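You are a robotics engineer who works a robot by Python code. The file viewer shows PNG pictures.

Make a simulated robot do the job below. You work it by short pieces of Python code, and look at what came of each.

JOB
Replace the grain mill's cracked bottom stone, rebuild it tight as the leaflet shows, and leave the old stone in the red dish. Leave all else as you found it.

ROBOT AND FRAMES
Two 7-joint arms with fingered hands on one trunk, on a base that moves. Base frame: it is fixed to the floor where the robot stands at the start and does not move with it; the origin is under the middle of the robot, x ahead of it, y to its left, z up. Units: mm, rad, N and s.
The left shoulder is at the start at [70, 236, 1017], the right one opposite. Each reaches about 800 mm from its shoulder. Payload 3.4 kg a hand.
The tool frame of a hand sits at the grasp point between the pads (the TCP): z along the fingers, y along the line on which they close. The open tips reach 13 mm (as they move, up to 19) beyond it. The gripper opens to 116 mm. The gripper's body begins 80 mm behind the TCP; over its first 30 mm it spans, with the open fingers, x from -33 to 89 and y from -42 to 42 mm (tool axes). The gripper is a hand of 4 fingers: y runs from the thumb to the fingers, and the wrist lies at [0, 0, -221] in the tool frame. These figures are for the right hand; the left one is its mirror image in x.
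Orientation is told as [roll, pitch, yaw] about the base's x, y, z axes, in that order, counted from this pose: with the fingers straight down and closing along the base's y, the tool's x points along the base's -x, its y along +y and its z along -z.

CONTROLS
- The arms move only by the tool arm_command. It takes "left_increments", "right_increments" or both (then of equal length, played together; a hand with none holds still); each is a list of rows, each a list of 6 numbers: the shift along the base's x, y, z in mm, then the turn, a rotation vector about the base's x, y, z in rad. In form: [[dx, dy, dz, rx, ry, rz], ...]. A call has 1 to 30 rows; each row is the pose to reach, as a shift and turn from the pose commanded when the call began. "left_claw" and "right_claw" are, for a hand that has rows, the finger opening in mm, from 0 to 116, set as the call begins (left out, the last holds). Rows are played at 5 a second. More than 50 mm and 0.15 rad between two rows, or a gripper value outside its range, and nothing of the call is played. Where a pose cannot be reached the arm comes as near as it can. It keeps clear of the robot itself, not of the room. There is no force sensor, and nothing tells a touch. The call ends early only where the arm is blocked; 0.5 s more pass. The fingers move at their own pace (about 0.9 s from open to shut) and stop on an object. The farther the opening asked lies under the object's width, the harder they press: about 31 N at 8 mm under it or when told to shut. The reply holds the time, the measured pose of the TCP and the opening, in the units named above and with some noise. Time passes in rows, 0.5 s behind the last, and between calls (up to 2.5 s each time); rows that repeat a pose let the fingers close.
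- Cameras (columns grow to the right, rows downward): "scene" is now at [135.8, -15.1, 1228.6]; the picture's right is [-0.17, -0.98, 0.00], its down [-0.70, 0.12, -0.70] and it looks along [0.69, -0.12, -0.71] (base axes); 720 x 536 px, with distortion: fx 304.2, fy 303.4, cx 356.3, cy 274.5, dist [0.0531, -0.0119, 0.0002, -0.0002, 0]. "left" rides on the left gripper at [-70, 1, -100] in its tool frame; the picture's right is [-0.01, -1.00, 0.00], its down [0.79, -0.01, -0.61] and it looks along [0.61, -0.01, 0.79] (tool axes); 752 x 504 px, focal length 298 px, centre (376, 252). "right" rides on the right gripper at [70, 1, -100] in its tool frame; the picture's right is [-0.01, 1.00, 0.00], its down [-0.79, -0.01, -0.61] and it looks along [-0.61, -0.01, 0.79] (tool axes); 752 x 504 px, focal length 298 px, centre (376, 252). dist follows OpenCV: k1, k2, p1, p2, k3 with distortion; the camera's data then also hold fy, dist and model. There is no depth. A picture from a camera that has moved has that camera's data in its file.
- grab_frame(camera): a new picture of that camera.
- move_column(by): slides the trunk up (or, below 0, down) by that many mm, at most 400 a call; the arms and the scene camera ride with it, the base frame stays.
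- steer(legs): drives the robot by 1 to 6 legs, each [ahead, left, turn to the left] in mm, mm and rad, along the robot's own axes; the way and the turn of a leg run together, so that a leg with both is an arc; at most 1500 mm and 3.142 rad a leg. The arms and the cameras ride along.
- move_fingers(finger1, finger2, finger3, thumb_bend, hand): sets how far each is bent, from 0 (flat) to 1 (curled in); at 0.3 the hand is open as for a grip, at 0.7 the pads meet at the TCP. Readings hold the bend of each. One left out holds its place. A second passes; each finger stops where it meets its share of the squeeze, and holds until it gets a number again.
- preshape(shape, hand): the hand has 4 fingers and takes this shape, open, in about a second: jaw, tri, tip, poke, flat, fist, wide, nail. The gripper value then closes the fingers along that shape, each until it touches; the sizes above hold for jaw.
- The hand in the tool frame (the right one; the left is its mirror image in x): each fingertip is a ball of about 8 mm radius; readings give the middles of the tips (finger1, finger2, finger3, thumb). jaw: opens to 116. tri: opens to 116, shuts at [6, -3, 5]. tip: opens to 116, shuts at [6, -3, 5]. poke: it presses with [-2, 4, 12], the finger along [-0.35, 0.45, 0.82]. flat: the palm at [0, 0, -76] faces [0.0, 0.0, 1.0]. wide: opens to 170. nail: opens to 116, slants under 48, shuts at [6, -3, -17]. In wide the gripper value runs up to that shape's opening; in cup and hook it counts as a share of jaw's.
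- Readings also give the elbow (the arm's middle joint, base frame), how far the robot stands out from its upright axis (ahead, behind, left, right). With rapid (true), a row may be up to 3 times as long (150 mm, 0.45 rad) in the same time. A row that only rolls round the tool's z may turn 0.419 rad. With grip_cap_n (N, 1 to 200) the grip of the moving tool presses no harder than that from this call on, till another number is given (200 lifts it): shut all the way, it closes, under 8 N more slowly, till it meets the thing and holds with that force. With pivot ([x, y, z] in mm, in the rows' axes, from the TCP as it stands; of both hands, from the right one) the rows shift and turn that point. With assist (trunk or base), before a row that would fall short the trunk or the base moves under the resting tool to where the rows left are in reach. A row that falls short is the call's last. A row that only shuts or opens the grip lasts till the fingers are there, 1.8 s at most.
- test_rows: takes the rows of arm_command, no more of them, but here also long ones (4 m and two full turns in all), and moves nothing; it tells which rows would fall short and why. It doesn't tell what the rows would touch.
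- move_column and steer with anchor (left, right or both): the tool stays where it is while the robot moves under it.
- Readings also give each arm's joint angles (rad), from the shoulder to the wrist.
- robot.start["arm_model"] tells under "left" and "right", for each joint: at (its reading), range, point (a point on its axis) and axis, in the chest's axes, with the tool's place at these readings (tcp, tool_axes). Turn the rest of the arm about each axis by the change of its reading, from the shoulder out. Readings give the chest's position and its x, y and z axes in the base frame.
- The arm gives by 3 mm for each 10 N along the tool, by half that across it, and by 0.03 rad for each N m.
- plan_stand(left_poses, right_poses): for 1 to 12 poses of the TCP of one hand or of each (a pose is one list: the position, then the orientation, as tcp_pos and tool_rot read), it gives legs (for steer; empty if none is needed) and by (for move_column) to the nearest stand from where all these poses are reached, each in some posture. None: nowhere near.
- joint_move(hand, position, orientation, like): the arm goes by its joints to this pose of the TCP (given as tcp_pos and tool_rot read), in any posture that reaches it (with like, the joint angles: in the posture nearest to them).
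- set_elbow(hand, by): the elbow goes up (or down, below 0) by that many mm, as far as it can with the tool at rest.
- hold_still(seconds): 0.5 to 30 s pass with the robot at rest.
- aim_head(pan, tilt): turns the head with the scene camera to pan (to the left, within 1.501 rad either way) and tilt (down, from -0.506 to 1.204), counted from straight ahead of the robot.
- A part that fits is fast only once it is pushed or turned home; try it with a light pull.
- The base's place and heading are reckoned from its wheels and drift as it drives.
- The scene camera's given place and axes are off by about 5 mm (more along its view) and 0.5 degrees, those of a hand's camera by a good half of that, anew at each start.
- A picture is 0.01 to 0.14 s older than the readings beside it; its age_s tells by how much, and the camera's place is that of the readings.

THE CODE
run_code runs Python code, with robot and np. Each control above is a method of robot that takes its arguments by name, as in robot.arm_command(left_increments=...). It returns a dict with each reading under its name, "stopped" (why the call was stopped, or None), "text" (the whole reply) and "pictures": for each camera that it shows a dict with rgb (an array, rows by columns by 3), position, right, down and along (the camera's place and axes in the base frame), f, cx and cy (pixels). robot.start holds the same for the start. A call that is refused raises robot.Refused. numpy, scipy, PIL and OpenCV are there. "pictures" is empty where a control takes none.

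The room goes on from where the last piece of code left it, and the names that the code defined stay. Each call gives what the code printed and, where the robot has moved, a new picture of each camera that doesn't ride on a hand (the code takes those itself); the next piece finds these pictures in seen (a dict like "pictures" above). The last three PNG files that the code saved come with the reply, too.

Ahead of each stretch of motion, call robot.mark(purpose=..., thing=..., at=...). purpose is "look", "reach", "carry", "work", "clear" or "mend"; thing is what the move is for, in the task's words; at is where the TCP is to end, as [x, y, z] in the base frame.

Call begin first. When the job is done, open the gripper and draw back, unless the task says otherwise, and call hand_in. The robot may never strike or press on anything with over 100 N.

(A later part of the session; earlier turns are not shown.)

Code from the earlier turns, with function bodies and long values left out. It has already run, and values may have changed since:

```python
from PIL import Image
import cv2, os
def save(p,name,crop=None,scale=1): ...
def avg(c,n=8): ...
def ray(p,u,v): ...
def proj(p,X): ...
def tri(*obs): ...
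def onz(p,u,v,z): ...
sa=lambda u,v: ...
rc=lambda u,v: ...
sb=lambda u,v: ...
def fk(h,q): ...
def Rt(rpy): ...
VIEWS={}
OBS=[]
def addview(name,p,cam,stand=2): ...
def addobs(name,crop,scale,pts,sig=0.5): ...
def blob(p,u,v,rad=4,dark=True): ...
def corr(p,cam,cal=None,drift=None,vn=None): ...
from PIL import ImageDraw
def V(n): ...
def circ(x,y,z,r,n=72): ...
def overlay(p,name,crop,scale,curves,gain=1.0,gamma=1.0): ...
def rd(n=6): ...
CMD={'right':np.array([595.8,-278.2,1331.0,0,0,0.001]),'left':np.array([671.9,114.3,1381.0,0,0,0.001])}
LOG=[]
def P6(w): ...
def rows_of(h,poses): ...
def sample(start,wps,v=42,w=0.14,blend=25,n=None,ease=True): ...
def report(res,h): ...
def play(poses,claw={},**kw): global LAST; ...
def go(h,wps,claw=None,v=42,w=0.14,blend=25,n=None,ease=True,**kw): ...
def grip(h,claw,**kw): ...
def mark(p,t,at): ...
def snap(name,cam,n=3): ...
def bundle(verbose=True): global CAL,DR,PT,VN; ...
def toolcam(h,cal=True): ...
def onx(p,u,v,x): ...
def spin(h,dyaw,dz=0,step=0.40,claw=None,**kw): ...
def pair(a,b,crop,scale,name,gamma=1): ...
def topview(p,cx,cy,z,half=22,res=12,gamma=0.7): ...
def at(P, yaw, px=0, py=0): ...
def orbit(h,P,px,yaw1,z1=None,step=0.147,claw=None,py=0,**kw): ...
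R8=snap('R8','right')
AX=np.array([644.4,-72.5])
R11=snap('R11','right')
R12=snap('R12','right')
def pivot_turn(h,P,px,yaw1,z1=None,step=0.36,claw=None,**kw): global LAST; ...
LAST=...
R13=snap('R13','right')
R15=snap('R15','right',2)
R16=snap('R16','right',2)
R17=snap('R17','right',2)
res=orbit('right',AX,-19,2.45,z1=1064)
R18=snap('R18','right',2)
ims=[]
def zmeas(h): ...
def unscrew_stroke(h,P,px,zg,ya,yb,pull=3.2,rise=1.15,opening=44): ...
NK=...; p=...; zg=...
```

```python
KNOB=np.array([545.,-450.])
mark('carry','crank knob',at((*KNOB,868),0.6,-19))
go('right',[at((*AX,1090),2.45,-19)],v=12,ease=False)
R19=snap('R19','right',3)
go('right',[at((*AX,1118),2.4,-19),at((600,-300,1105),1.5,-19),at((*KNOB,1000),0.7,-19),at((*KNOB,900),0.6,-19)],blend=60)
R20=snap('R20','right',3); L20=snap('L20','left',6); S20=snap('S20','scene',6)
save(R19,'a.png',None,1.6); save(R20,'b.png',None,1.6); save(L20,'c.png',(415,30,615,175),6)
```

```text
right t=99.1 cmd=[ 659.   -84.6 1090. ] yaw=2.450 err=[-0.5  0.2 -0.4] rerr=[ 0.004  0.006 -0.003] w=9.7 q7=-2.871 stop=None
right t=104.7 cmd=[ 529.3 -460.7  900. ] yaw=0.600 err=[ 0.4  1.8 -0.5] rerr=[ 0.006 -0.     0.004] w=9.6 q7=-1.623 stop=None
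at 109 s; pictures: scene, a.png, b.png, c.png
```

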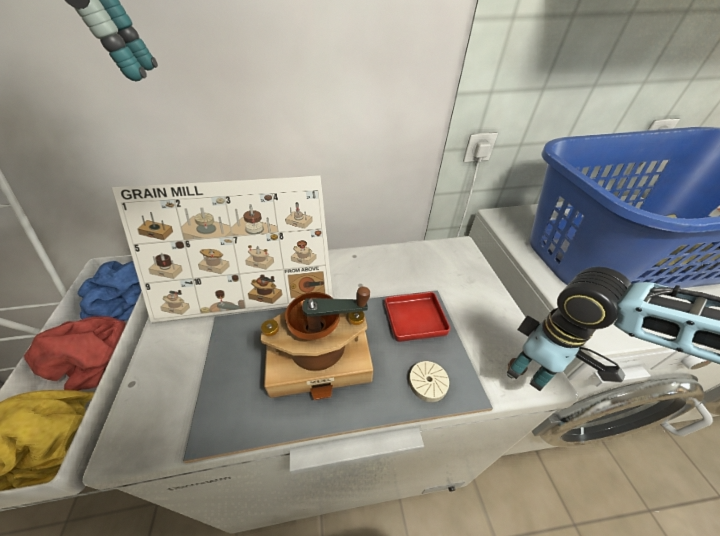

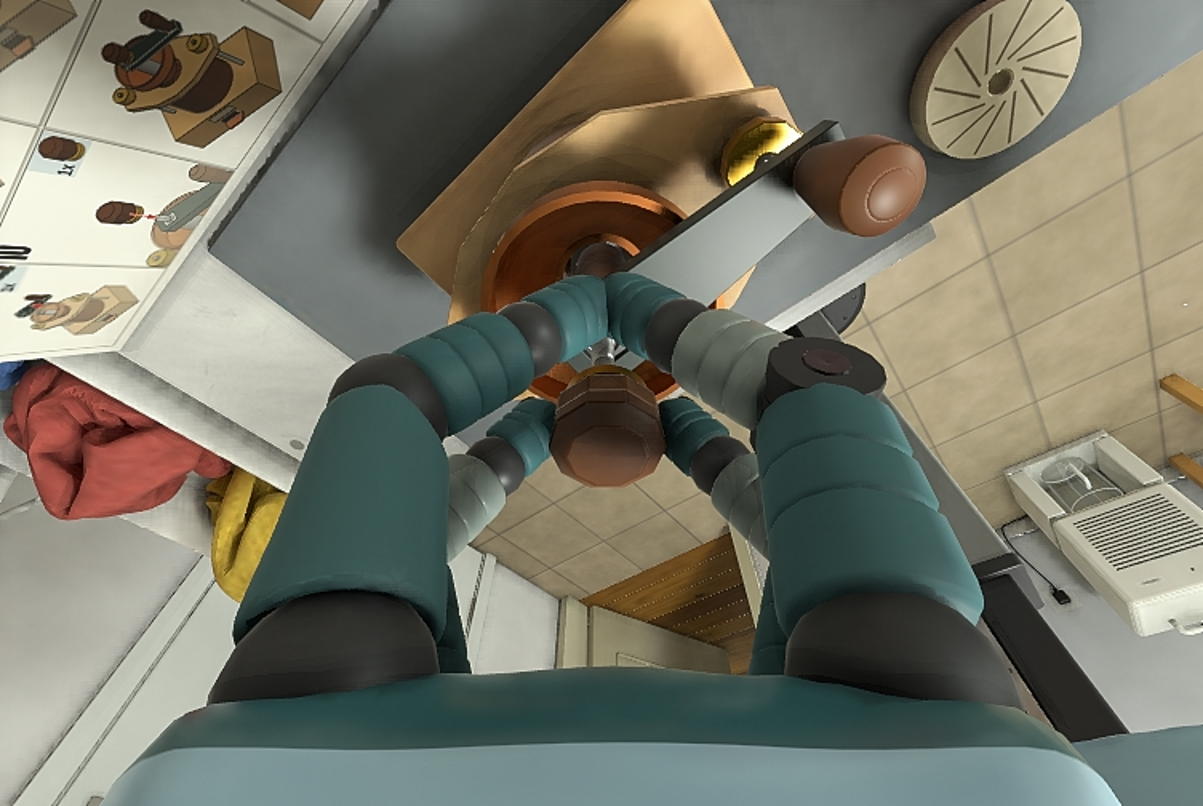

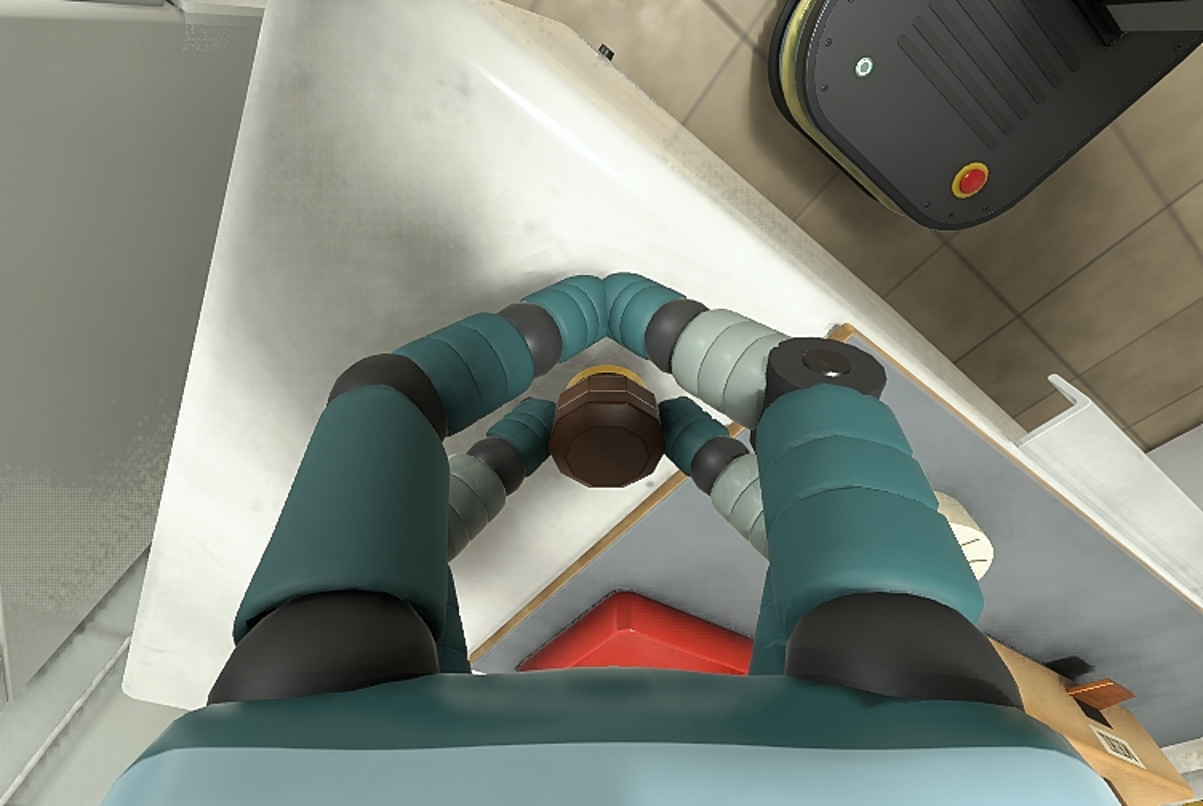

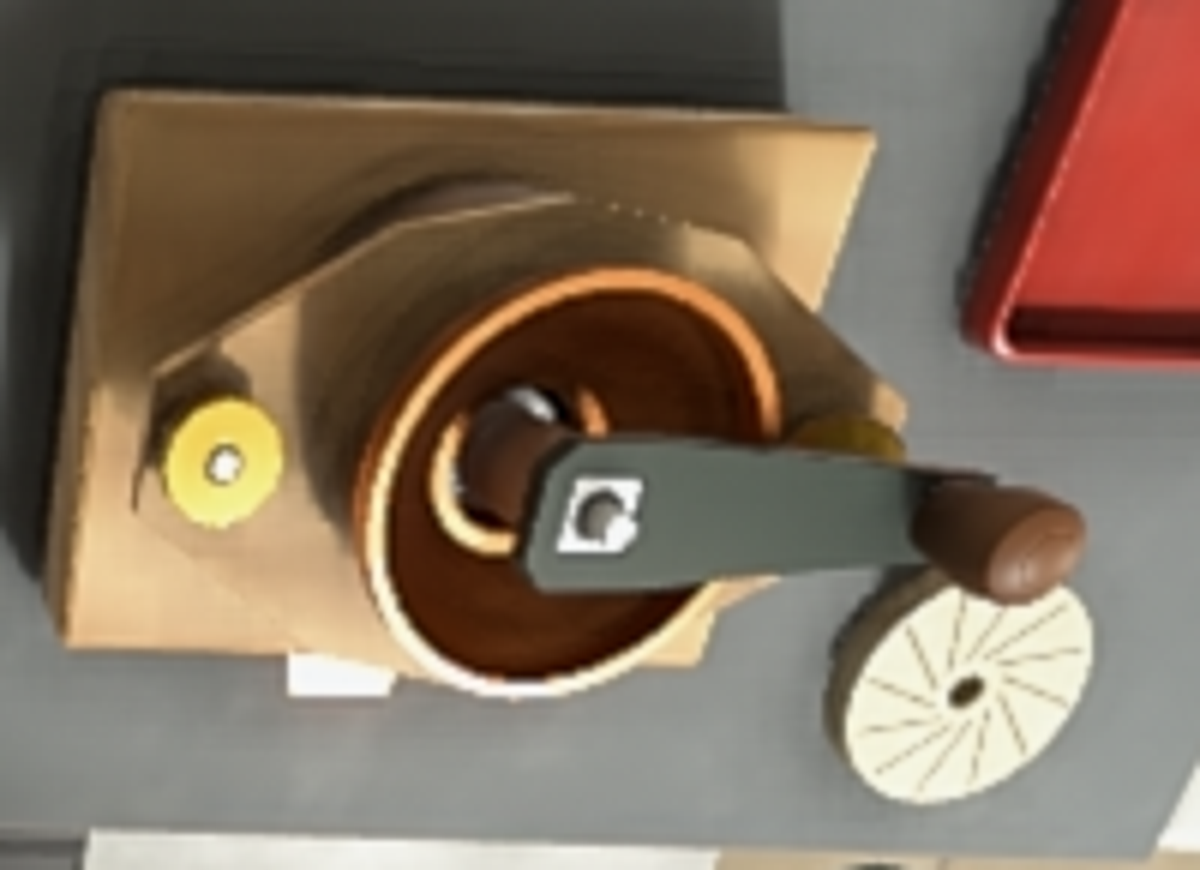

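```python
def sheet(items,name,half=14,scale=10,gamma=0.8,cols=5):
    tiles=[]
    for vn,k,u,v in items:
        p=VIEWS[vn][0]; u0,v0=int(round(u))-half,int(round(v))-half
        im=Image.fromarray(np.clip(255*(p['rgb']/255)**gamma,0,255).astype(np.uint8)).crop((u0,v0,u0+2*half,v0+2*half)).resize((2*half*scale,)*2,Image.BICUBIC)
        d=ImageDraw.Draw(im); x=(u+.5-u0)*scale; y=(v+.5-v0)*scale
        d.line([x-8,y,x+8,y],fill='red'); d.line([x,y-8,x,y+8],fill='red'); d.text((3,3),vn+' '+k,fill='blue'); tiles.append(np.array(im))
    while len(tiles)%cols: tiles.append(np.zeros_like(tiles[0]))
    Image.fromarray(np.vstack([np.hstack(tiles[i:i+cols]) for i in range(0,len(tiles),cols)])).save(name)
f=lambda vn,k,u,v:(vn,k,u/1.6-.5,v/1.6-.5)
items=[f('R20','matFR',848,323),f('R11','FR',378,97),f('R11','FL',830,97),f('R11','hole',152,40),f('R11','studR',396,329),f('R11','studL',811,331),f('R11','dot3',1171,241),f('R12','BL',379,267),f('R12','hole',1038,92),f('R12','htop',970,237),f('R12','dot3',277,472),f('R12','matBL',176,270),f('R19','BL',398,244),f('R19','hole',1001,82),f('R19','htop',891,196),f('R19','dot3',296,445),f('R19','matBL',209,246),f('R3','matFR',494,358),('R0','matFR',337/1.5-.5,243/1.5-.5),('R1','matFR',414/1.5-.5,175/1.5-.5)]
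sheet(items,'a.png')
```

```text
at 109 s; pictures: a.png
```

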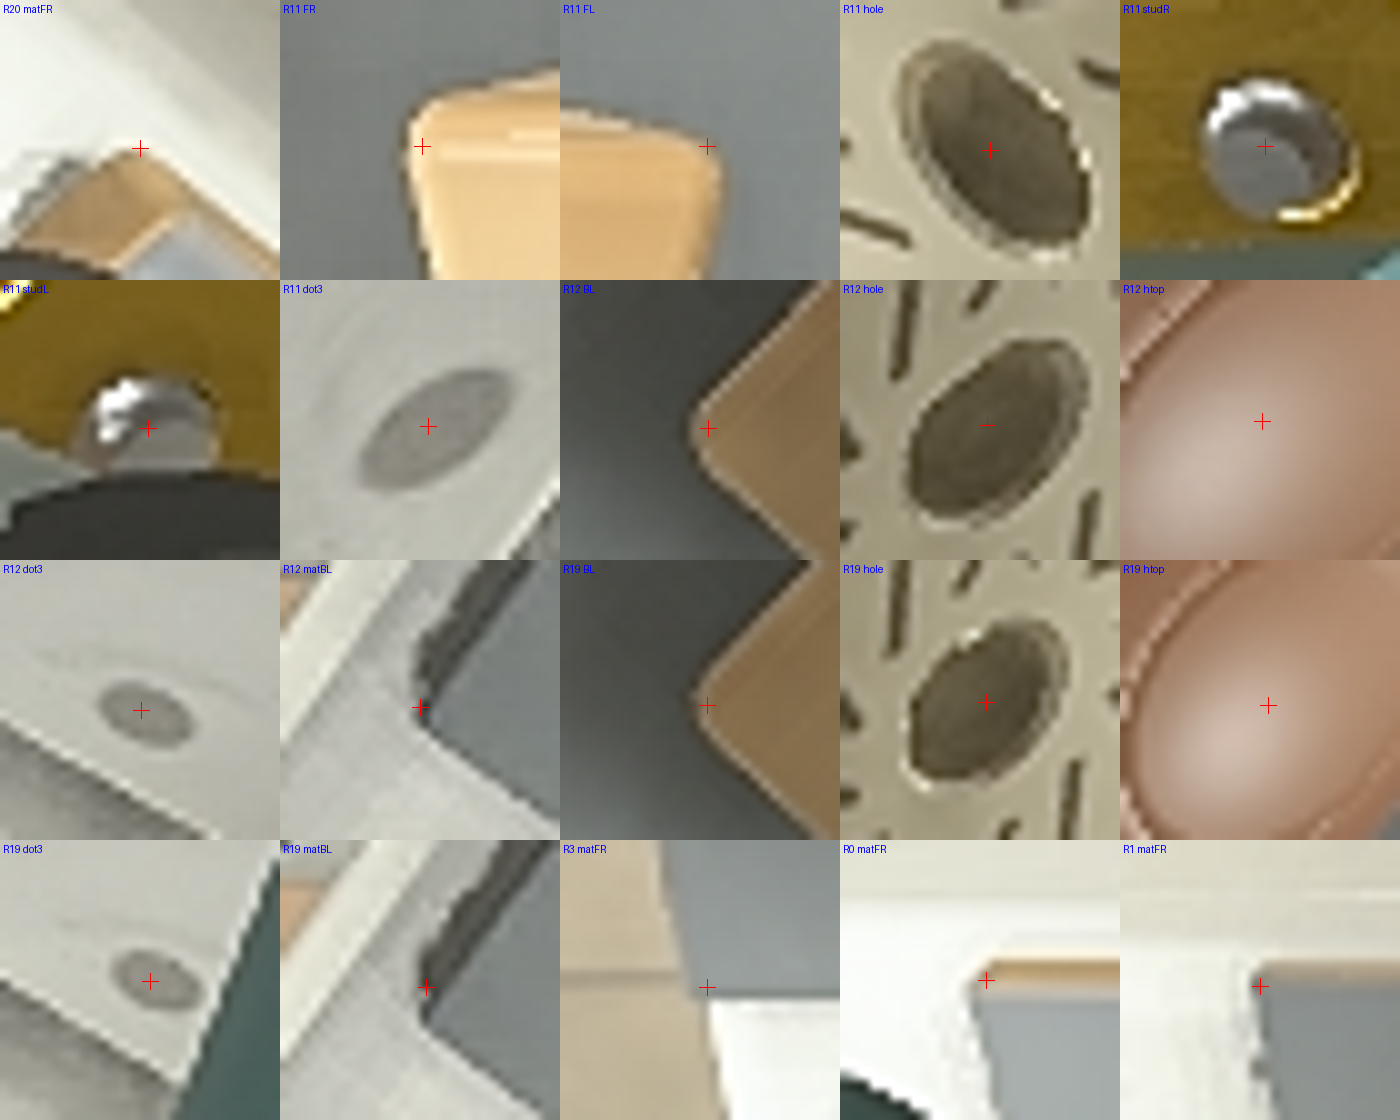

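```python
def addfix(items,fix,half=14,scale=10,cols=5,sig=0.5):
    for i,xy in fix.items():
        vn,k,u,v=items[i]; u0,v0=int(round(u))-half,int(round(v))-half; T=2*half*scale
        OBS.append((vn,k,u0+(xy[0]-(i%cols)*T)/scale-.5,v0+(xy[1]-(i//cols)*T)/scale-.5,sig))
OBS[:]=[o for o in OBS if o[1]!='matFR']
addfix(items,{0:(189,216),1:(420,148),2:(712,152),3:(993,149),4:(1258,176),6:(436,431),7:(700,428),8:(996,432),10:(146,715),11:(425,722),12:(702,706),13:(987,703),15:(156,980),16:(425,1022),17:(694,997),18:(977,997),19:(1258,997)})
bundle()
print([ (n,VN[n][:3].round(1)) for n in ('R11','R12','R19','R20')])
q=V('R20'); u,v=items[0][2:]; u0,v0=int(round(u))-14,int(round(v))-14
o,d=ray(q,u0+14.0-.5,v0+15.0-.5); t=np.linalg.lstsq(d[:2,None],(PT['matFR'][:2]-o[:2]),rcond=None)[0]; print('board foot',o+d*t)
save(R19,'a.png',(340,180,420,260),10)
```

```text
scene [-4.9352  1.6114 12.481  -0.0046  0.0079 -0.0032] sd [1.5516 2.0393 1.7394 0.003  0.0028 0.0024]
left [-2.9195  1.4245 -0.8983  0.0014 -0.0042  0.    ] sd [1.6215 1.586  1.9865 0.0027 0.0028 0.0026]
right [ 0.3685  0.4332  1.8899 -0.001  -0.0011  0.0029] sd [0.4581 1.2083 1.5751 0.0014 0.0016 0.0018]
studL [647.4   5.  998.4] [0.5 0.5 2.1]
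knob [ 644.7  -72.6 1062.3] [0.4 0.4 2. ]
FR [ 576.6 -169.1  911.9] [0.4 0.5 2.2]
FL [579.   27.2 912.6] [0.6 0.6 2.3]
BR [ 712.5 -171.8  912.6] [0.5 0.6 2.6]
hole [ 556.4 -280.4  877.2] [0.5 0.6 2.2]
studR [ 645.3 -150.4  998.1] [0.4 0.4 2.1]
dot1 [ 848.  -198.4  849.3] [1.3 0.8 2.8]
dot2 [ 965.  -203.1  848.5] [2. 1. 3.]
dot3 [664.4 295.3 850.6] [1.  1.6 2.7]
BL [716.3  22.9 914.3] [0.6 1.5 3.7]
htop [ 645.2 -157.5 1075.6] [0.5 0.6 2.3]
matFR [ 492.4 -381.7  858.8] [0.6 0.6 2.1]
matBL [798.8 158.2 859.2] [ 3.9 12.7 14.1]
big [('L2', 'FR', array([ 0.2, -1.1]))]
[('R11', array([-0.3, -0.1, -0.4])), ('R12', array([-0.3,  0.4, -0.2])), ('R19', array([ 0.4, -0. , -0.4])), ('R20', array([0.4, 0.1, 0.1]))]
board foot [ 492.0251 -381.6155  851.6517]
at 109 s; pictures: a.png
```

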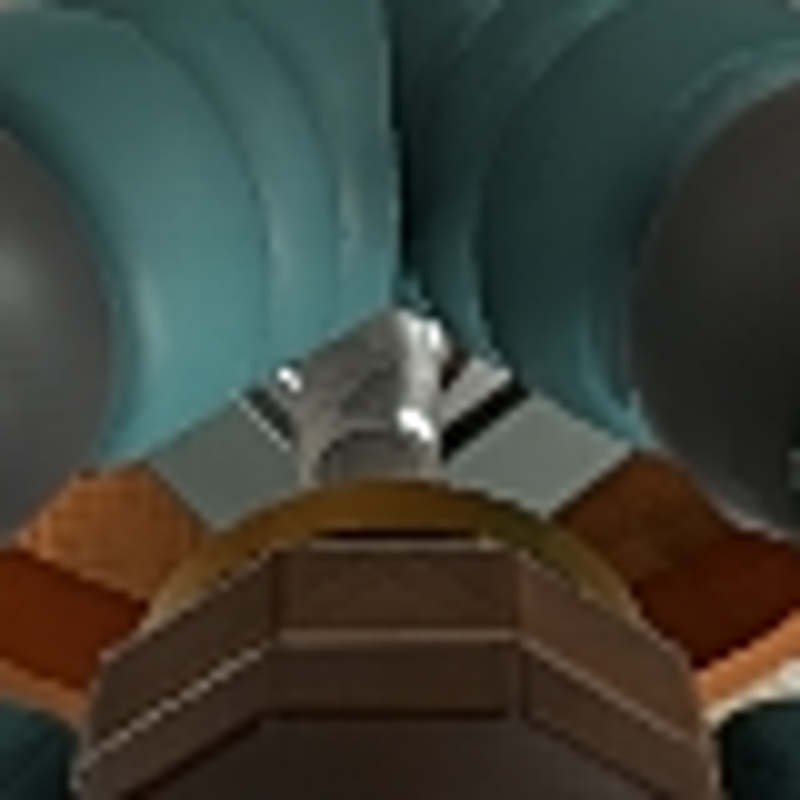

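```python
mark('carry','crank knob',at((*KNOB,867),0.6,-19))
go('right',[at((*KNOB,874),0.6,-19)],v=14,ease=False) if False else None
ps=[P6(at((*KNOB,z),0.6,-19)) for z in (890,880,874,870,868,866.8)]
res=play({'right':ps}); print(res['right_fingertips'])
R21=snap('R21','right',2)
pair(R20,R21,(280,140,480,340),3.3,'a.png',0.8)
```

```text
right t=110.9 cmd=[ 529.3 -460.7  866.8] yaw=0.600 err=[ 2.1 -0.5 -0.3] rerr=[ 0.006 -0.     0.004] w=9.6 q7=-1.611 stop=None
[[18.9, 4.1, 4.2], [-19.5, 20.6, 4.0], [-18.9, -19.7, 4.1], [18.7, -4.3, 2.1]]
at 112 s; pictures: scene, a.png
```

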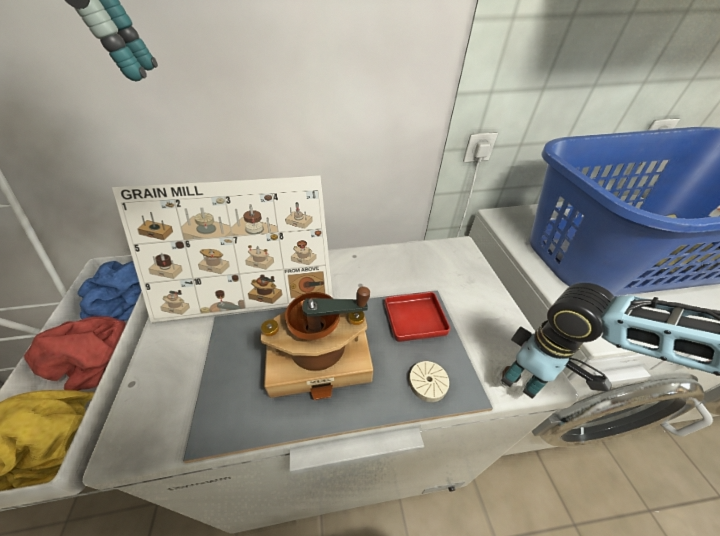

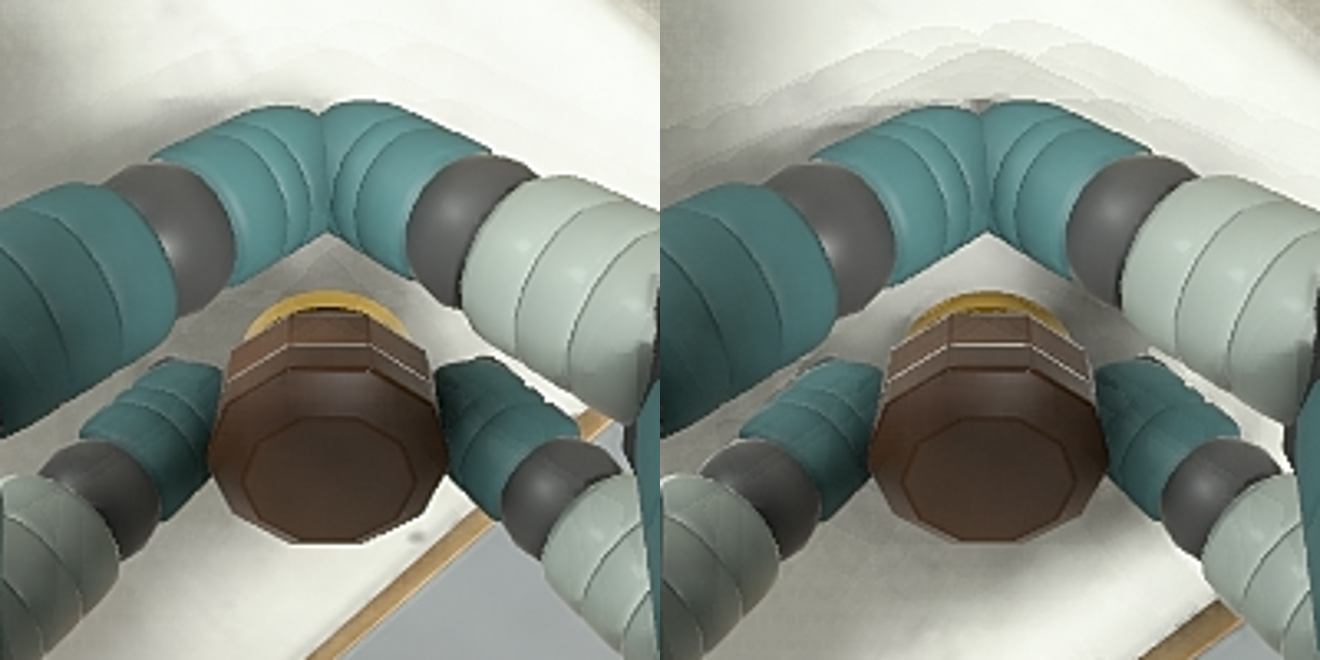

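```python
res=play({'right':[P6(at((*KNOB,864.3),0.6,-19))]}); print(res['right_fingertips'])
R22=snap('R22','right',3)
def shift(a,b,box):
    x0,y0,x1,y1=box
    A=a['rgb'].mean(2)[y0:y1,x0:x1].astype(np.float32); B=b['rgb'].mean(2)[y0:y1,x0:x1].astype(np.float32)
    W=np.eye(2,3,dtype=np.float32)
    try: cc,W=cv2.findTransformECC(A,B,W,cv2.MOTION_TRANSLATION,(3,200,1e-6),None,3)
    except cv2.error as e: return None
    return W[:,2].round(2),round(cc,3)
print('knob',shift(R21,R22,(350,235,410,300)))
save(R22,'a.png',None,1.6)
for box in [(340,335,460,410),(630,190,740,290)]:
    print(shift(R21,R22,box))
```

```text
right t=114.5 cmd=[ 529.3 -460.7  864.3] yaw=0.600 err=[ 0.3 -0.5  1. ] rerr=[ 0.006 -0.     0.004] w=9.6 q7=-1.609 stop=None
[[18.9, 4.1, 4.2], [-19.5, 20.6, 4.0], [-18.9, -19.7, 4.1], [18.7, -4.3, 2.1]]
knob (array([0.08, 1.  ], dtype=float32), 0.988)
(array([-0.04,  2.18], dtype=float32), 0.996)
(array([0.67, 0.89], dtype=float32), 0.987)
at 116 s; pictures: scene, a.png
```

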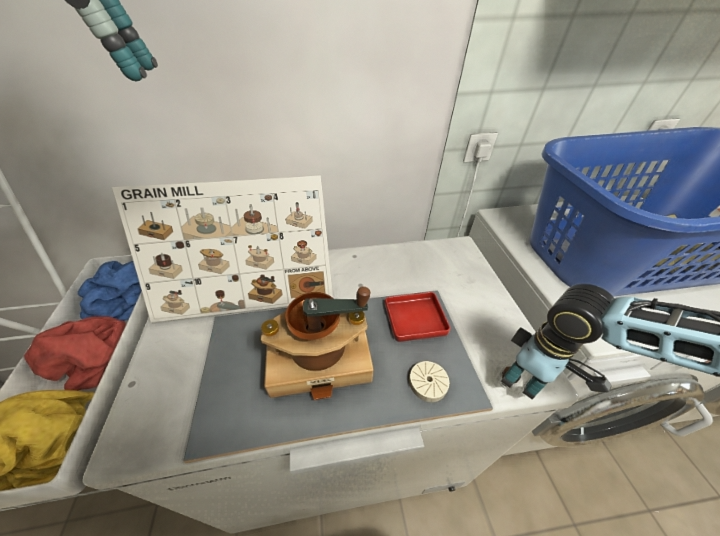

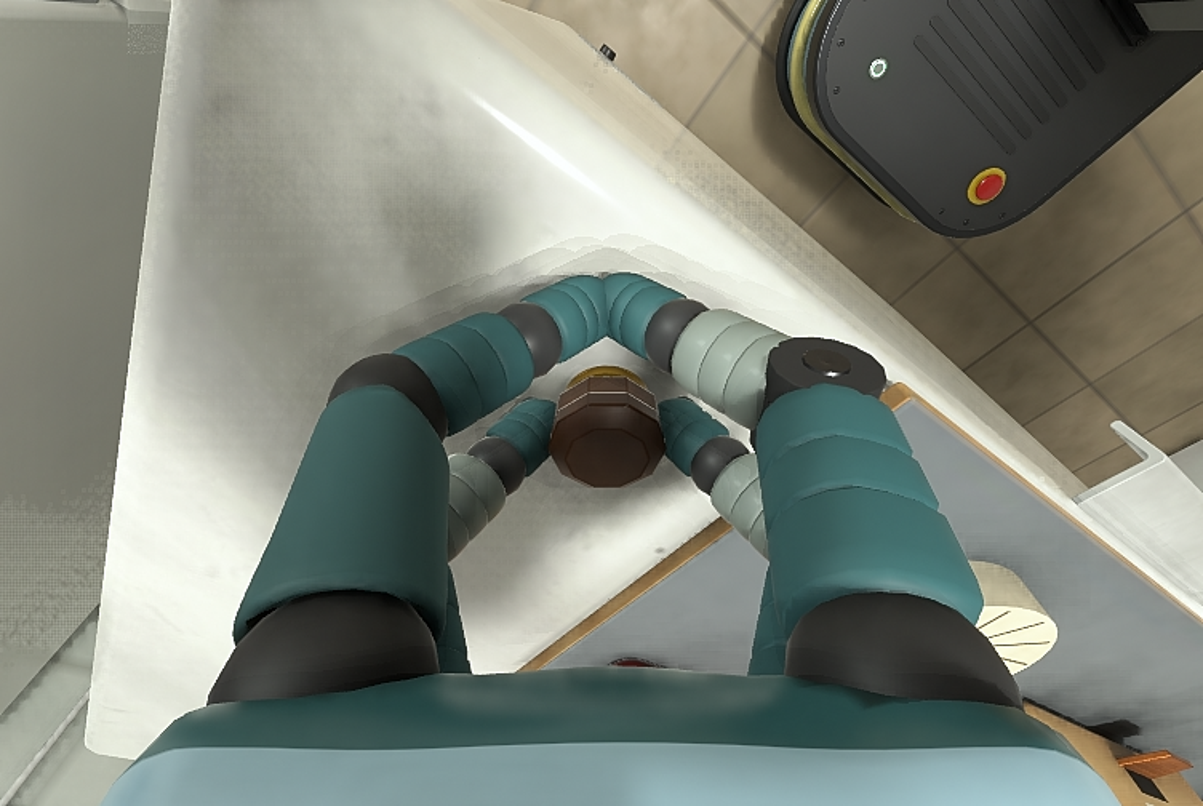

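```python
PARK={'knob':dict(P=KNOB.copy(),z=865.5,yaw=0.6)}
mark('clear','crank knob',at((*KNOB,900),0.6,-19))
play({'right':[P6(at((*KNOB,865.3),0.6,-19))]*2},{'right':52})
R23=snap('R23','right',2)
mark('reach','crank',(644.5,-104,1042))
go('right',[at((*KNOB,930),0.6,-19),(570,-350,1090,-0.2),(625,-190,1140,-1.1),(644.5,-104,1115,-1.5708)],blend=60)
R24=snap('R24','right',3); S24=snap('S24','scene',4)
pair(R22,R23,(280,140,480,340),3.3,'a.png',0.8); save(R24,'b.png',(226,0,526,260),4)
```

```text
right t=116.7 cmd=[ 529.3 -460.7  865.3] yaw=0.600 err=[ 1.8 -0.7  0.9] rerr=[ 0.006 -0.     0.004] w=51.3 q7=-1.609 stop=None
right t=121.7 cmd=[ 644.5 -104.  1115. ] yaw=-1.571 err=[-0.6  0.8 -0.5] rerr=[0.    0.    0.004] w=51.9 q7=1.162 stop=None
at 122 s; pictures: scene, a.png, b.png
```

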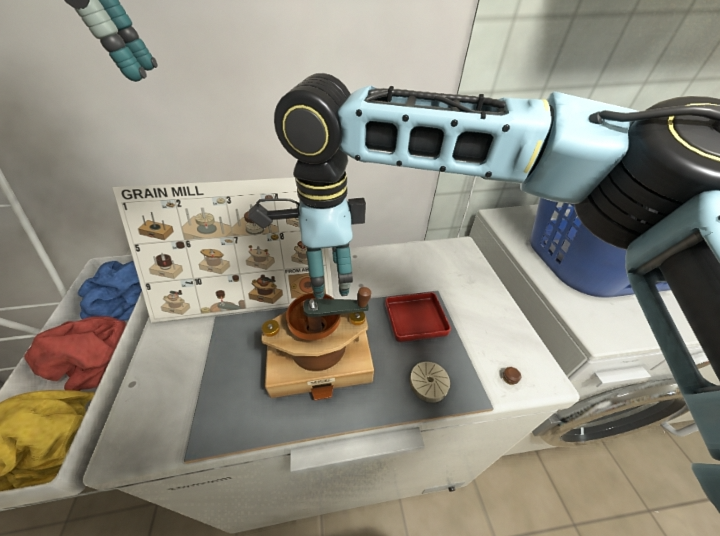

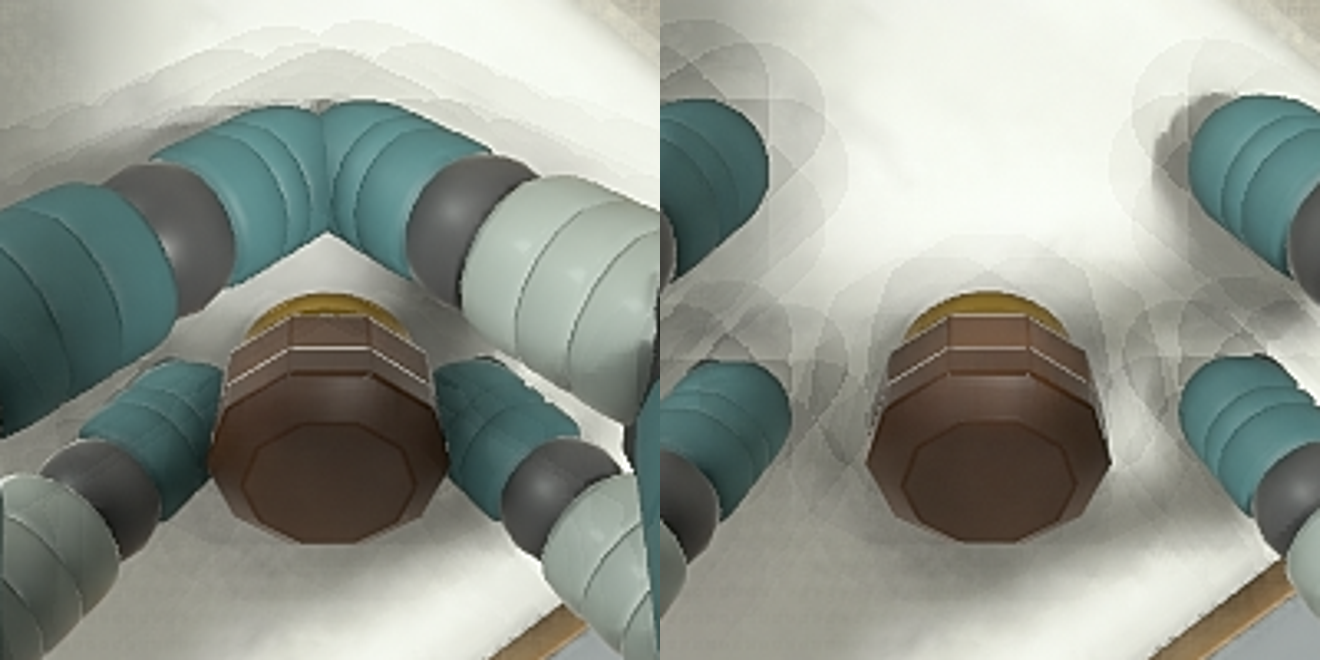

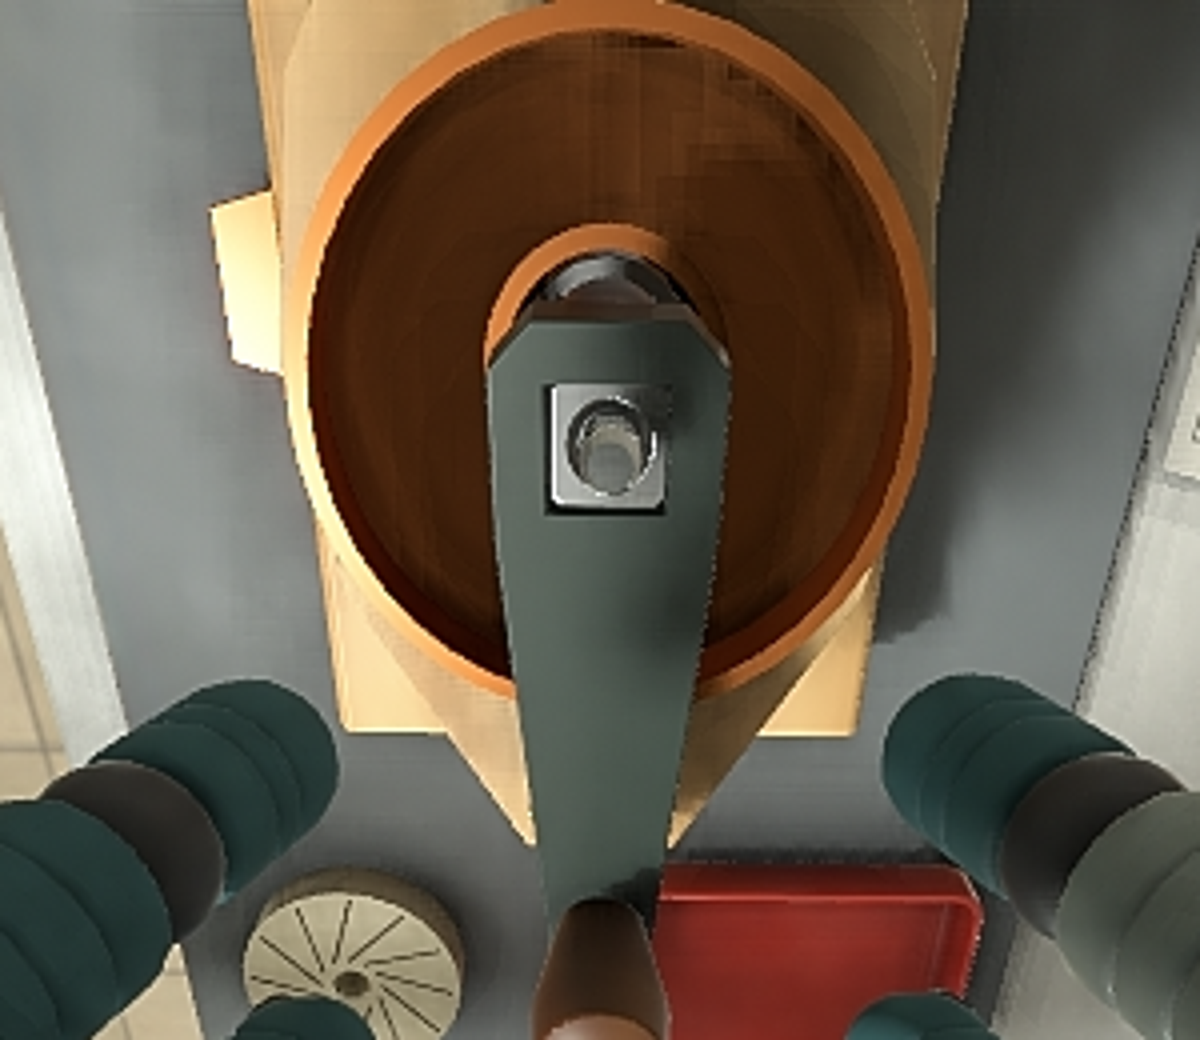

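```python
addobs('R24',(226,0),4,dict(cA=(692,322),cC=(729,370),cB=(532,320),cD=(490,368),spin=(613,467),hole=(351,984),FR=(343,731),BR=(855,734)))
addobs('R5',(320,160),8,dict(cC=(265,178),cA=(168,285)))
addobs('L20',(415,30),6,dict(studL=(225,465),hole=(965,691),cB=(525,565),cD=(540,591)),0.7)
addobs('R19',(340,180),10,dict(spin=(372,470)),0.8)
bundle()
q=V('R24'); zc=PT['cC'][2]
g=lambda u,v,z:onz(q,226+u/4-.5,v/4-.5,z)
print('sq hole',[g(u,v,zc) for u,v in [(546,383),(672,383),(665,515),(546,515)]])
print('sq',[g(u,v,zc-0.5) for u,v in [(552,385),(670,385),(664,508),(554,508)]])
print('edges',[g(u,v,zc) for u,v in [(497,520),(719,520),(533,840),(668,840)]])
print('hopper rim',[g(u,v,1022) for u,v in [(285,360),(935,360),(610,-2)]])
print('sleeve bore',[g(u,v,zc-0.5) for u,v in [(566,443),(657,443),(610,395)]])
```

```text
scene [-4.6551  1.6077 12.4209 -0.0047  0.0075 -0.0033] sd [1.5424 2.0345 1.7309 0.003  0.0028 0.0023]
left [-3.0142  1.3152 -1.1877  0.0013 -0.0043 -0.0003] sd [1.5027 1.517  1.9417 0.0026 0.0026 0.0025]
right [ 0.0422  0.4021  1.9766 -0.0009 -0.0003  0.0031] sd [0.3993 1.2047 1.5623 0.0013 0.0015 0.0018]
studL [647.4   4.9 998.3] [0.5 0.5 2.1]
knob [ 644.7  -72.5 1062.2] [0.4 0.3 2. ]
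FR [ 576.3 -169.1  912.4] [0.4 0.4 2.2]
FL [578.9  27.1 912.5] [0.6 0.6 2.3]
BR [ 712.6 -171.7  912.7] [0.5 0.6 2.5]
hole [ 556.3 -280.4  876.9] [0.5 0.6 2.2]
studR [ 645.2 -150.5  998. ] [0.4 0.4 2.1]
dot1 [ 848.1 -198.3  849.1] [1.3 0.7 2.8]
dot2 [ 965.1 -203.   848.2] [1.9 0.9 3. ]
dot3 [664.3 295.5 850.4] [1.  1.6 2.7]
BL [716.4  22.7 915.1] [0.5 1.5 3.6]
htop [ 645.  -157.6 1075.3] [0.5 0.6 2.2]
matFR [ 492.4 -381.7  858.5] [0.6 0.6 2.1]
matBL [798.7 158.  859.5] [ 3.9 12.6 13.9]
cA [ 656.8  -57.6 1041.4] [0.4 0.4 2.2]
cC [ 661.9  -63.2 1040.1] [0.4 0.4 2.2]
cB [ 636.9  -56.5 1047.3] [0.5 0.7 4.5]
cD [ 631.4  -61.6 1047.1] [0.6 0.9 4.9]
spin [ 646.5  -71.8 1053.9] [0.4 0.4 2.2]
big [('R11', 'FR', array([-0.7, -1. ])), ('R24', 'FR', array([ 1.1, -0.5]))]
sq hole [array([ 638. ,  -64.6, 1040.1]), array([ 654.5,  -64.7, 1040.1]), array([ 654. ,  -81.2, 1040.1]), array([ 637.4,  -81. , 1040.1])]
sq [array([ 638.8,  -64.9, 1039.6]), array([ 654.3,  -65. , 1039.6]), array([ 653.8,  -80.4, 1039.6]), array([ 638.5,  -80.2, 1039.6])]
edges [array([ 630.6,  -81.6, 1040.1]), array([ 661.5,  -81.9, 1040.1]), array([ 633.4, -132.2, 1040.1]), array([ 655.7, -132.5, 1040.1])]
hopper rim [array([ 600.1,  -64.3, 1022. ]), array([ 693. ,  -65.2, 1022. ]), array([ 646.7,  -25.3, 1022. ])]
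sleeve bore [array([ 640.4,  -71.9, 1039.6]), array([ 652.7,  -72. , 1039.6]), array([ 646.4,  -66.1, 1039.6])]
at 122 s; pictures: none, as the robot has not moved
```

```python
print({n:VN[n].round(4) for n in ('R24','R4','R5','R11','R3')})
print(LAST['right_tcp_pos'],LAST['right_tool_rot'],LAST['right_fingertips'],R24['position'],R24['right'],R24['along'])
def camcmd(h,pose):
    pose=P6(pose); T=toolcam(h); R=Rt(pose[3:])
    return dict(T,position=pose[:3]+R@T['position'],right=R@T['right'],down=R@T['down'],along=R@T['along'])
for nm,q in (('cmd',camcmd('right',CMD['right'])),('raw',corr(R24,'right')),('fit',V('R24'))):
    g=lambda u,v,z:onz(q,226+u/4-.5,v/4-.5,z)
    print(nm,q['position'].round(1),q['along'].round(4),'spin',g(613,467,1054),'FR',g(343,731,912.5),'BR',g(855,734,912.5),'hole',g(351,984,877))
TC=toolcam('right'); print(proj(TC,[[19,0,5],[0,0,0],[31,0,60]]))
print([(l[0]['right'][:3].round(1),(np.array(l[1]['right_tcp_pos'])-l[0]['right'][:3]).round(1)) for l in LOG][-8:])
```

```text
{'R24': array([-0.1079,  0.0149, -0.2105,  0.0001, -0.0006,  0.0005]), 'R4': array([-0.0676, -0.2543,  0.5073, -0.0002,  0.    ,  0.0011]), 'R5': array([-0.0221, -0.9859, -0.0295, -0.0004,  0.0007, -0.0005]), 'R11': array([-0.329 , -0.0648, -0.4841,  0.0007,  0.0003, -0.0004]), 'R3': array([-0.1932,  0.2876, -0.1132,  0.001 ,  0.001 , -0.0007])}
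[643.9, -103.2, 1114.5] [0.0, 0.0, -1.567] [[18.5, 34.3, 4.9], [-19.5, 34.9, 4.6], [-19.3, -34.2, 4.5], [18.7, -33.4, 4.9]] [ 645.2  -33.9 1215.3] [ 1.     -0.0066  0.0005] [-0.0035 -0.6052 -0.796 ]
cmd [ 645.5  -35.5 1213.7] [-0.0069 -0.6068 -0.7949] spin [ 646.7  -72.  1054. ] FR [ 574.4 -169.8  912.5] BR [ 712.5 -172.6  912.5] hole [ 555.1 -279.8  877. ]
raw [ 645.2  -35.4 1214. ] [-0.0039 -0.6059 -0.7955] spin [ 646.6  -71.8 1054. ] FR [ 574.8 -169.7  912.5] BR [ 713.  -172.   912.5] hole [ 556.1 -279.7  877. ]
fit [ 645.1  -35.4 1213.8] [-0.0031 -0.6059 -0.7956] spin [ 646.6  -71.7 1054. ] FR [ 575.  -169.6  912.5] BR [ 713.1 -171.8  912.5] hole [ 556.3 -279.5  877. ]
[[374.6057 189.5093]
 [375.3517 238.4972]
 [374.4426 118.8775]]
[(array([ 662.8,  -77.4, 1060.7]), array([ 0.6,  0.6, -0.9])), (array([ 659. ,  -84.6, 1065.1]), array([-0.6, -0.7,  0.1])), (array([ 659. ,  -84.6, 1090. ]), array([-0.5,  0.2, -0.4])), (array([ 529.3, -460.7,  900. ]), array([ 0.4,  1.8, -0.5])), (array([ 529.3, -460.7,  866.8]), array([ 2.1, -0.5, -0.3])), (array([ 529.3, -460.7,  864.3]), array([ 0.3, -0.5,  1. ])), (array([ 529.3, -460.7,  865.3]), array([ 1.8, -0.7,  0.9])), (array([ 644.5, -104. , 1115. ]), array([-0.6,  0.8, -0.5]))]
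at 122 s; pictures: none, as the robot has not moved
```

```python
KOBS={'R8':(226,466,.1),'R13':(211,467,1.25),'R16':(211,452,2.4),'R12':(227,471,1.25),'R15':(224.5,470,2.4),'R18':(222,470,3.55)}
ko={k:(335+u/5-.5,190+v/5-.5,dz) for k,(u,v,dz) in KOBS.items()}
ko.update(R11=(380.4,283.7,.75),R10=(380.1,282.7,.3),R14=(379.1,283.3,1.8),R17=(378.0,282.2,3.0))
for k,(u,v,dz) in ko.items():
    p=dict(VIEWS[k][0]); p['position']=p['position']-[0,0,dz]; addview(k+'k',p,'right'); OBS.append((k+'k','knob',u,v+0.7,0.6))
OBS[:]=[o if not(o[1]=='knob' and o[0] in('S0','S2','L2','R2')) else o[:4]+(1.2,) for o in OBS]
OBS[:]=[o if not(o[1] in('FR','FL','BR','BL')) else o[:4]+(0.9,) for o in OBS]
bundle()
TC=toolcam('right'); print(proj(TC,[[19,0,5],[-19,0,5]]))
print({n:VN[n][:3].round(1) for n in VN if n[0]=='R'})
```

```text
scene [-4.3289  0.9171 12.1489 -0.0058  0.0069 -0.0024] sd [1.6856 2.1188 1.7857 0.0032 0.0029 0.0024]
left [-2.8106  0.8232 -2.0922  0.0002 -0.0053 -0.0009] sd [1.556  1.5218 2.0303 0.0027 0.0027 0.0025]
right [-0.6812 -0.1598  1.8193 -0.002   0.0002  0.0037] sd [0.3016 1.2179 1.5849 0.0014 0.0015 0.0018]
studL [647.7   5.4 998.4] [0.4 0.4 2.1]
knob [ 645.8  -71.9 1063.5] [0.3 0.2 2. ]
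FR [ 576.4 -169.   912. ] [0.5 0.6 2.3]
FL [579.1  27.4 912.3] [0.7 0.8 2.6]
BR [ 712.8 -171.5  912.2] [0.6 0.9 3.1]
hole [ 556.4 -280.3  876.2] [0.5 0.6 2.2]
studR [ 645.2 -150.3  997.7] [0.3 0.4 2.1]
dot1 [ 848.1 -198.3  849.3] [1.3 0.7 2.8]
dot2 [ 965.1 -203.   848.6] [2.  0.9 3. ]
dot3 [664.6 296.2 850.3] [1.  1.6 2.7]
BL [716.7  23.6 914. ] [0.6 2.2 4.9]
htop [ 644.8 -157.6 1073.9] [0.5 0.6 2.3]
matFR [ 492.4 -382.   857.9] [0.6 0.6 2.1]
matBL [799.8 161.2 856.3] [ 4.1 13.4 14.8]
cA [ 656.8  -57.  1041. ] [0.4 0.3 2.2]
cC [ 661.9  -62.7 1039.7] [0.4 0.3 2.2]
cB [ 636.9  -55.8 1047.5] [0.5 0.7 4.5]
cD [ 631.4  -61.  1047.4] [0.6 0.9 4.9]
spin [ 646.5  -71.4 1053.2] [0.5 0.4 2.2]
big [('R0', 'FR', array([1. , 0.2])), ('R11', 'FR', array([-0.8, -1.1])), ('R2', 'knob', array([0.7, 1.5])), ('R24', 'FR', array([ 1.2, -0.4])), ('R3', 'BR', array([ 0.1, -1. ])), ('S0', 'knob', array([-1. , -1.7]))]
[[376.3534 190.7141]
 [377.4403 267.4518]]
{'R0': array([0.1, 0.1, 0.1]), 'R1': array([-0.1, -0.1,  0.1]), 'R10k': array([-0.4, -0.4,  0.6]), 'R11': array([ 0. ,  0.6, -0.5]), 'R11k': array([-0.4,  0.1, -0.4]), 'R12': array([-0.4,  0.5, -0.2]), 'R12k': array([0. , 0.1, 0. ]), 'R13k': array([-0.8, -0.2,  0.6]), 'R14k': array([-0.7, -0.6, -0.3]), 'R15k': array([0.5, 0.7, 0. ]), 'R16k': array([ 0.2, -0.5, -0.3]), 'R17k': array([-0. , -0.3,  0.1]), 'R18k': array([ 1. , -0.3, -0.9]), 'R19': array([ 0.5,  0.3, -0.2]), 'R2': array([0.1, 0.1, 0.2]), 'R20': array([0.2, 0.1, 0.1]), 'R24': array([ 0.4,  0.3, -0. ]), 'R3': array([-0.1,  0.2, -0.2]), 'R4': array([-0.1, -0.3,  0.4]), 'R5': array([-0.2, -1. ,  0.2]), 'R6': array([-0.2, -0.3,  0.4]), 'R8k': array([ 0.3,  0.5, -0.2])}
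at 122 s; pictures: none, as the robot has not moved
```

```python
AX=np.array([646.0,-72.2])
CR=(645.6,-104,1040.5,-1.586)
mark('reach','crank',CR)
go('right',[(645.6,-104,1075,-1.586),CR],v=24)
R25=snap('R25','right',3)
res=grip('right',0); print(res['right_fingertips'])
R26=snap('R26','right',3)
pair(R25,R26,(250,20,510,340),2.6,'a.png',0.8)
print(shift(R25,R26,(345,95,410,160)))
```

```text
right t=123.3 cmd=[ 645.6 -104.  1040.5] yaw=-1.586 err=[ 1.   0.4 -0.4] rerr=[0.002 0.001 0.002] w=51.9 q7=1.196 stop=None
right t=125.3 cmd=[ 645.6 -104.  1040.5] yaw=-1.586 err=[ 0.8  0.3 -0.4] rerr=[0.    0.001 0.004] w=24.9 q7=1.196 stop=None
[[19.0, 19.9, 5.1], [-18.7, 12.4, 3.0], [-19.0, -12.3, 2.5], [19.3, -20.8, 3.3]]
(array([0.38, 1.9 ], dtype=float32), 0.689)
at 126 s; pictures: scene, a.png
```

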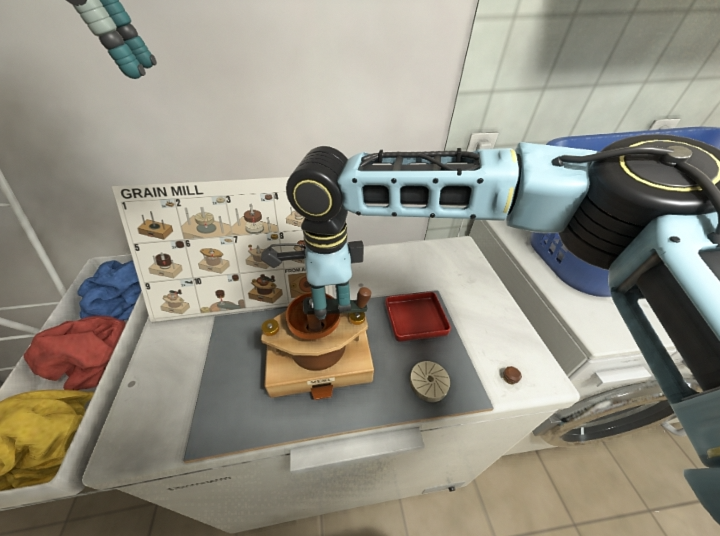

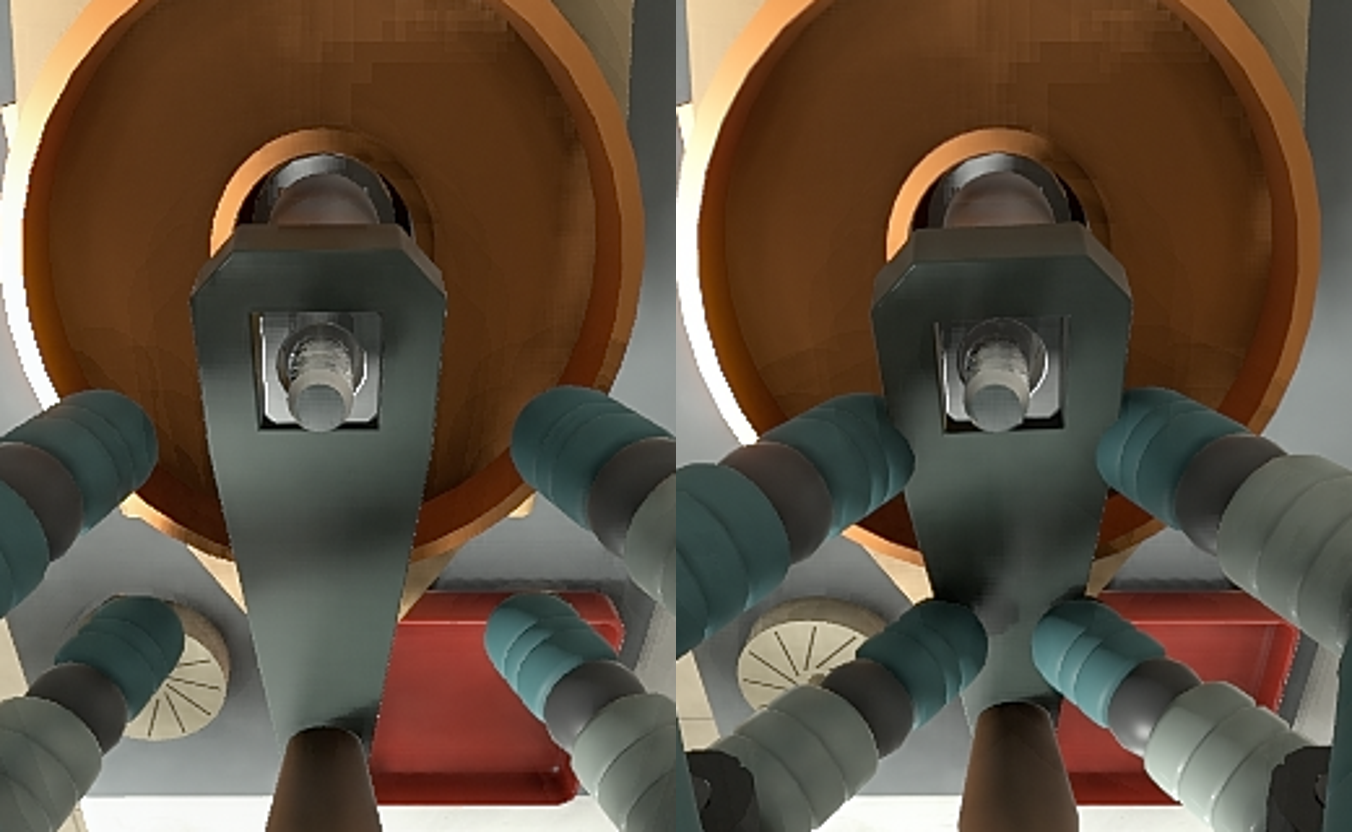

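```python
q24=V('R24'); q25=corr(R25,'right'); q26=corr(R26,'right')
a=lambda u,v:(q24,226+u/4-.5,v/4-.5); b=lambda u,v:(q25,250+u/2.6-.5,20+v/2.6-.5)
print('cA',tri(a(692,322),b(405,256)),'cC',tri(a(729,370),b(446,297)),'cD',tri(a(490,368),b(191,297)),'cB',tri(a(532,320),b(230,255)))
print('hole far corners',tri(a(546,515),b(259,431)),tri(a(665,515),b(380,430)))
print('handle base',tri(a(600,899),b(323,727)))
print('spin',tri(a(613,467),b(321,406)))
def ony(p,u,v,y):
    o,d=ray(p,u,v); return (o+d*(y-o[1])/d[1]).round(1)
print('hub end',ony(*b(320,255),-56.7),ony(*b(320,225),-56.7))
save(R25,'a.png',(310,90,440,340),4.5)
save(R11,'b.png',(130,200,260,320),8)
save(R12,'c.png',(500,60,650,190),8)
```

```text
cA (array([ 655. ,  -55. , 1057.9]), [0.6, 0.6]) cC (array([ 660.4,  -61.2, 1050.1]), [0.5, 0.5]) cD (array([ 631.7,  -60.1, 1052.2]), [0.1, 0.1]) cB (array([ 637.3,  -54.2, 1059.7]), [0.1, 0.1])
hole far corners (array([ 637.5,  -78.5, 1047.1]), [0.3, 0.3]) (array([ 653.3,  -78.9, 1046.7]), [0.3, 0.3])
handle base (array([ 643.9, -146.4, 1035.1]), [0.4, 0.4])
spin (array([ 646.1,  -69.5, 1060.6]), [0.5, 0.5])
hub end [ 645.8  -56.7 1049.6] [ 645.7  -56.7 1034.6]
at 126 s; pictures: a.png, b.png, c.png
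```

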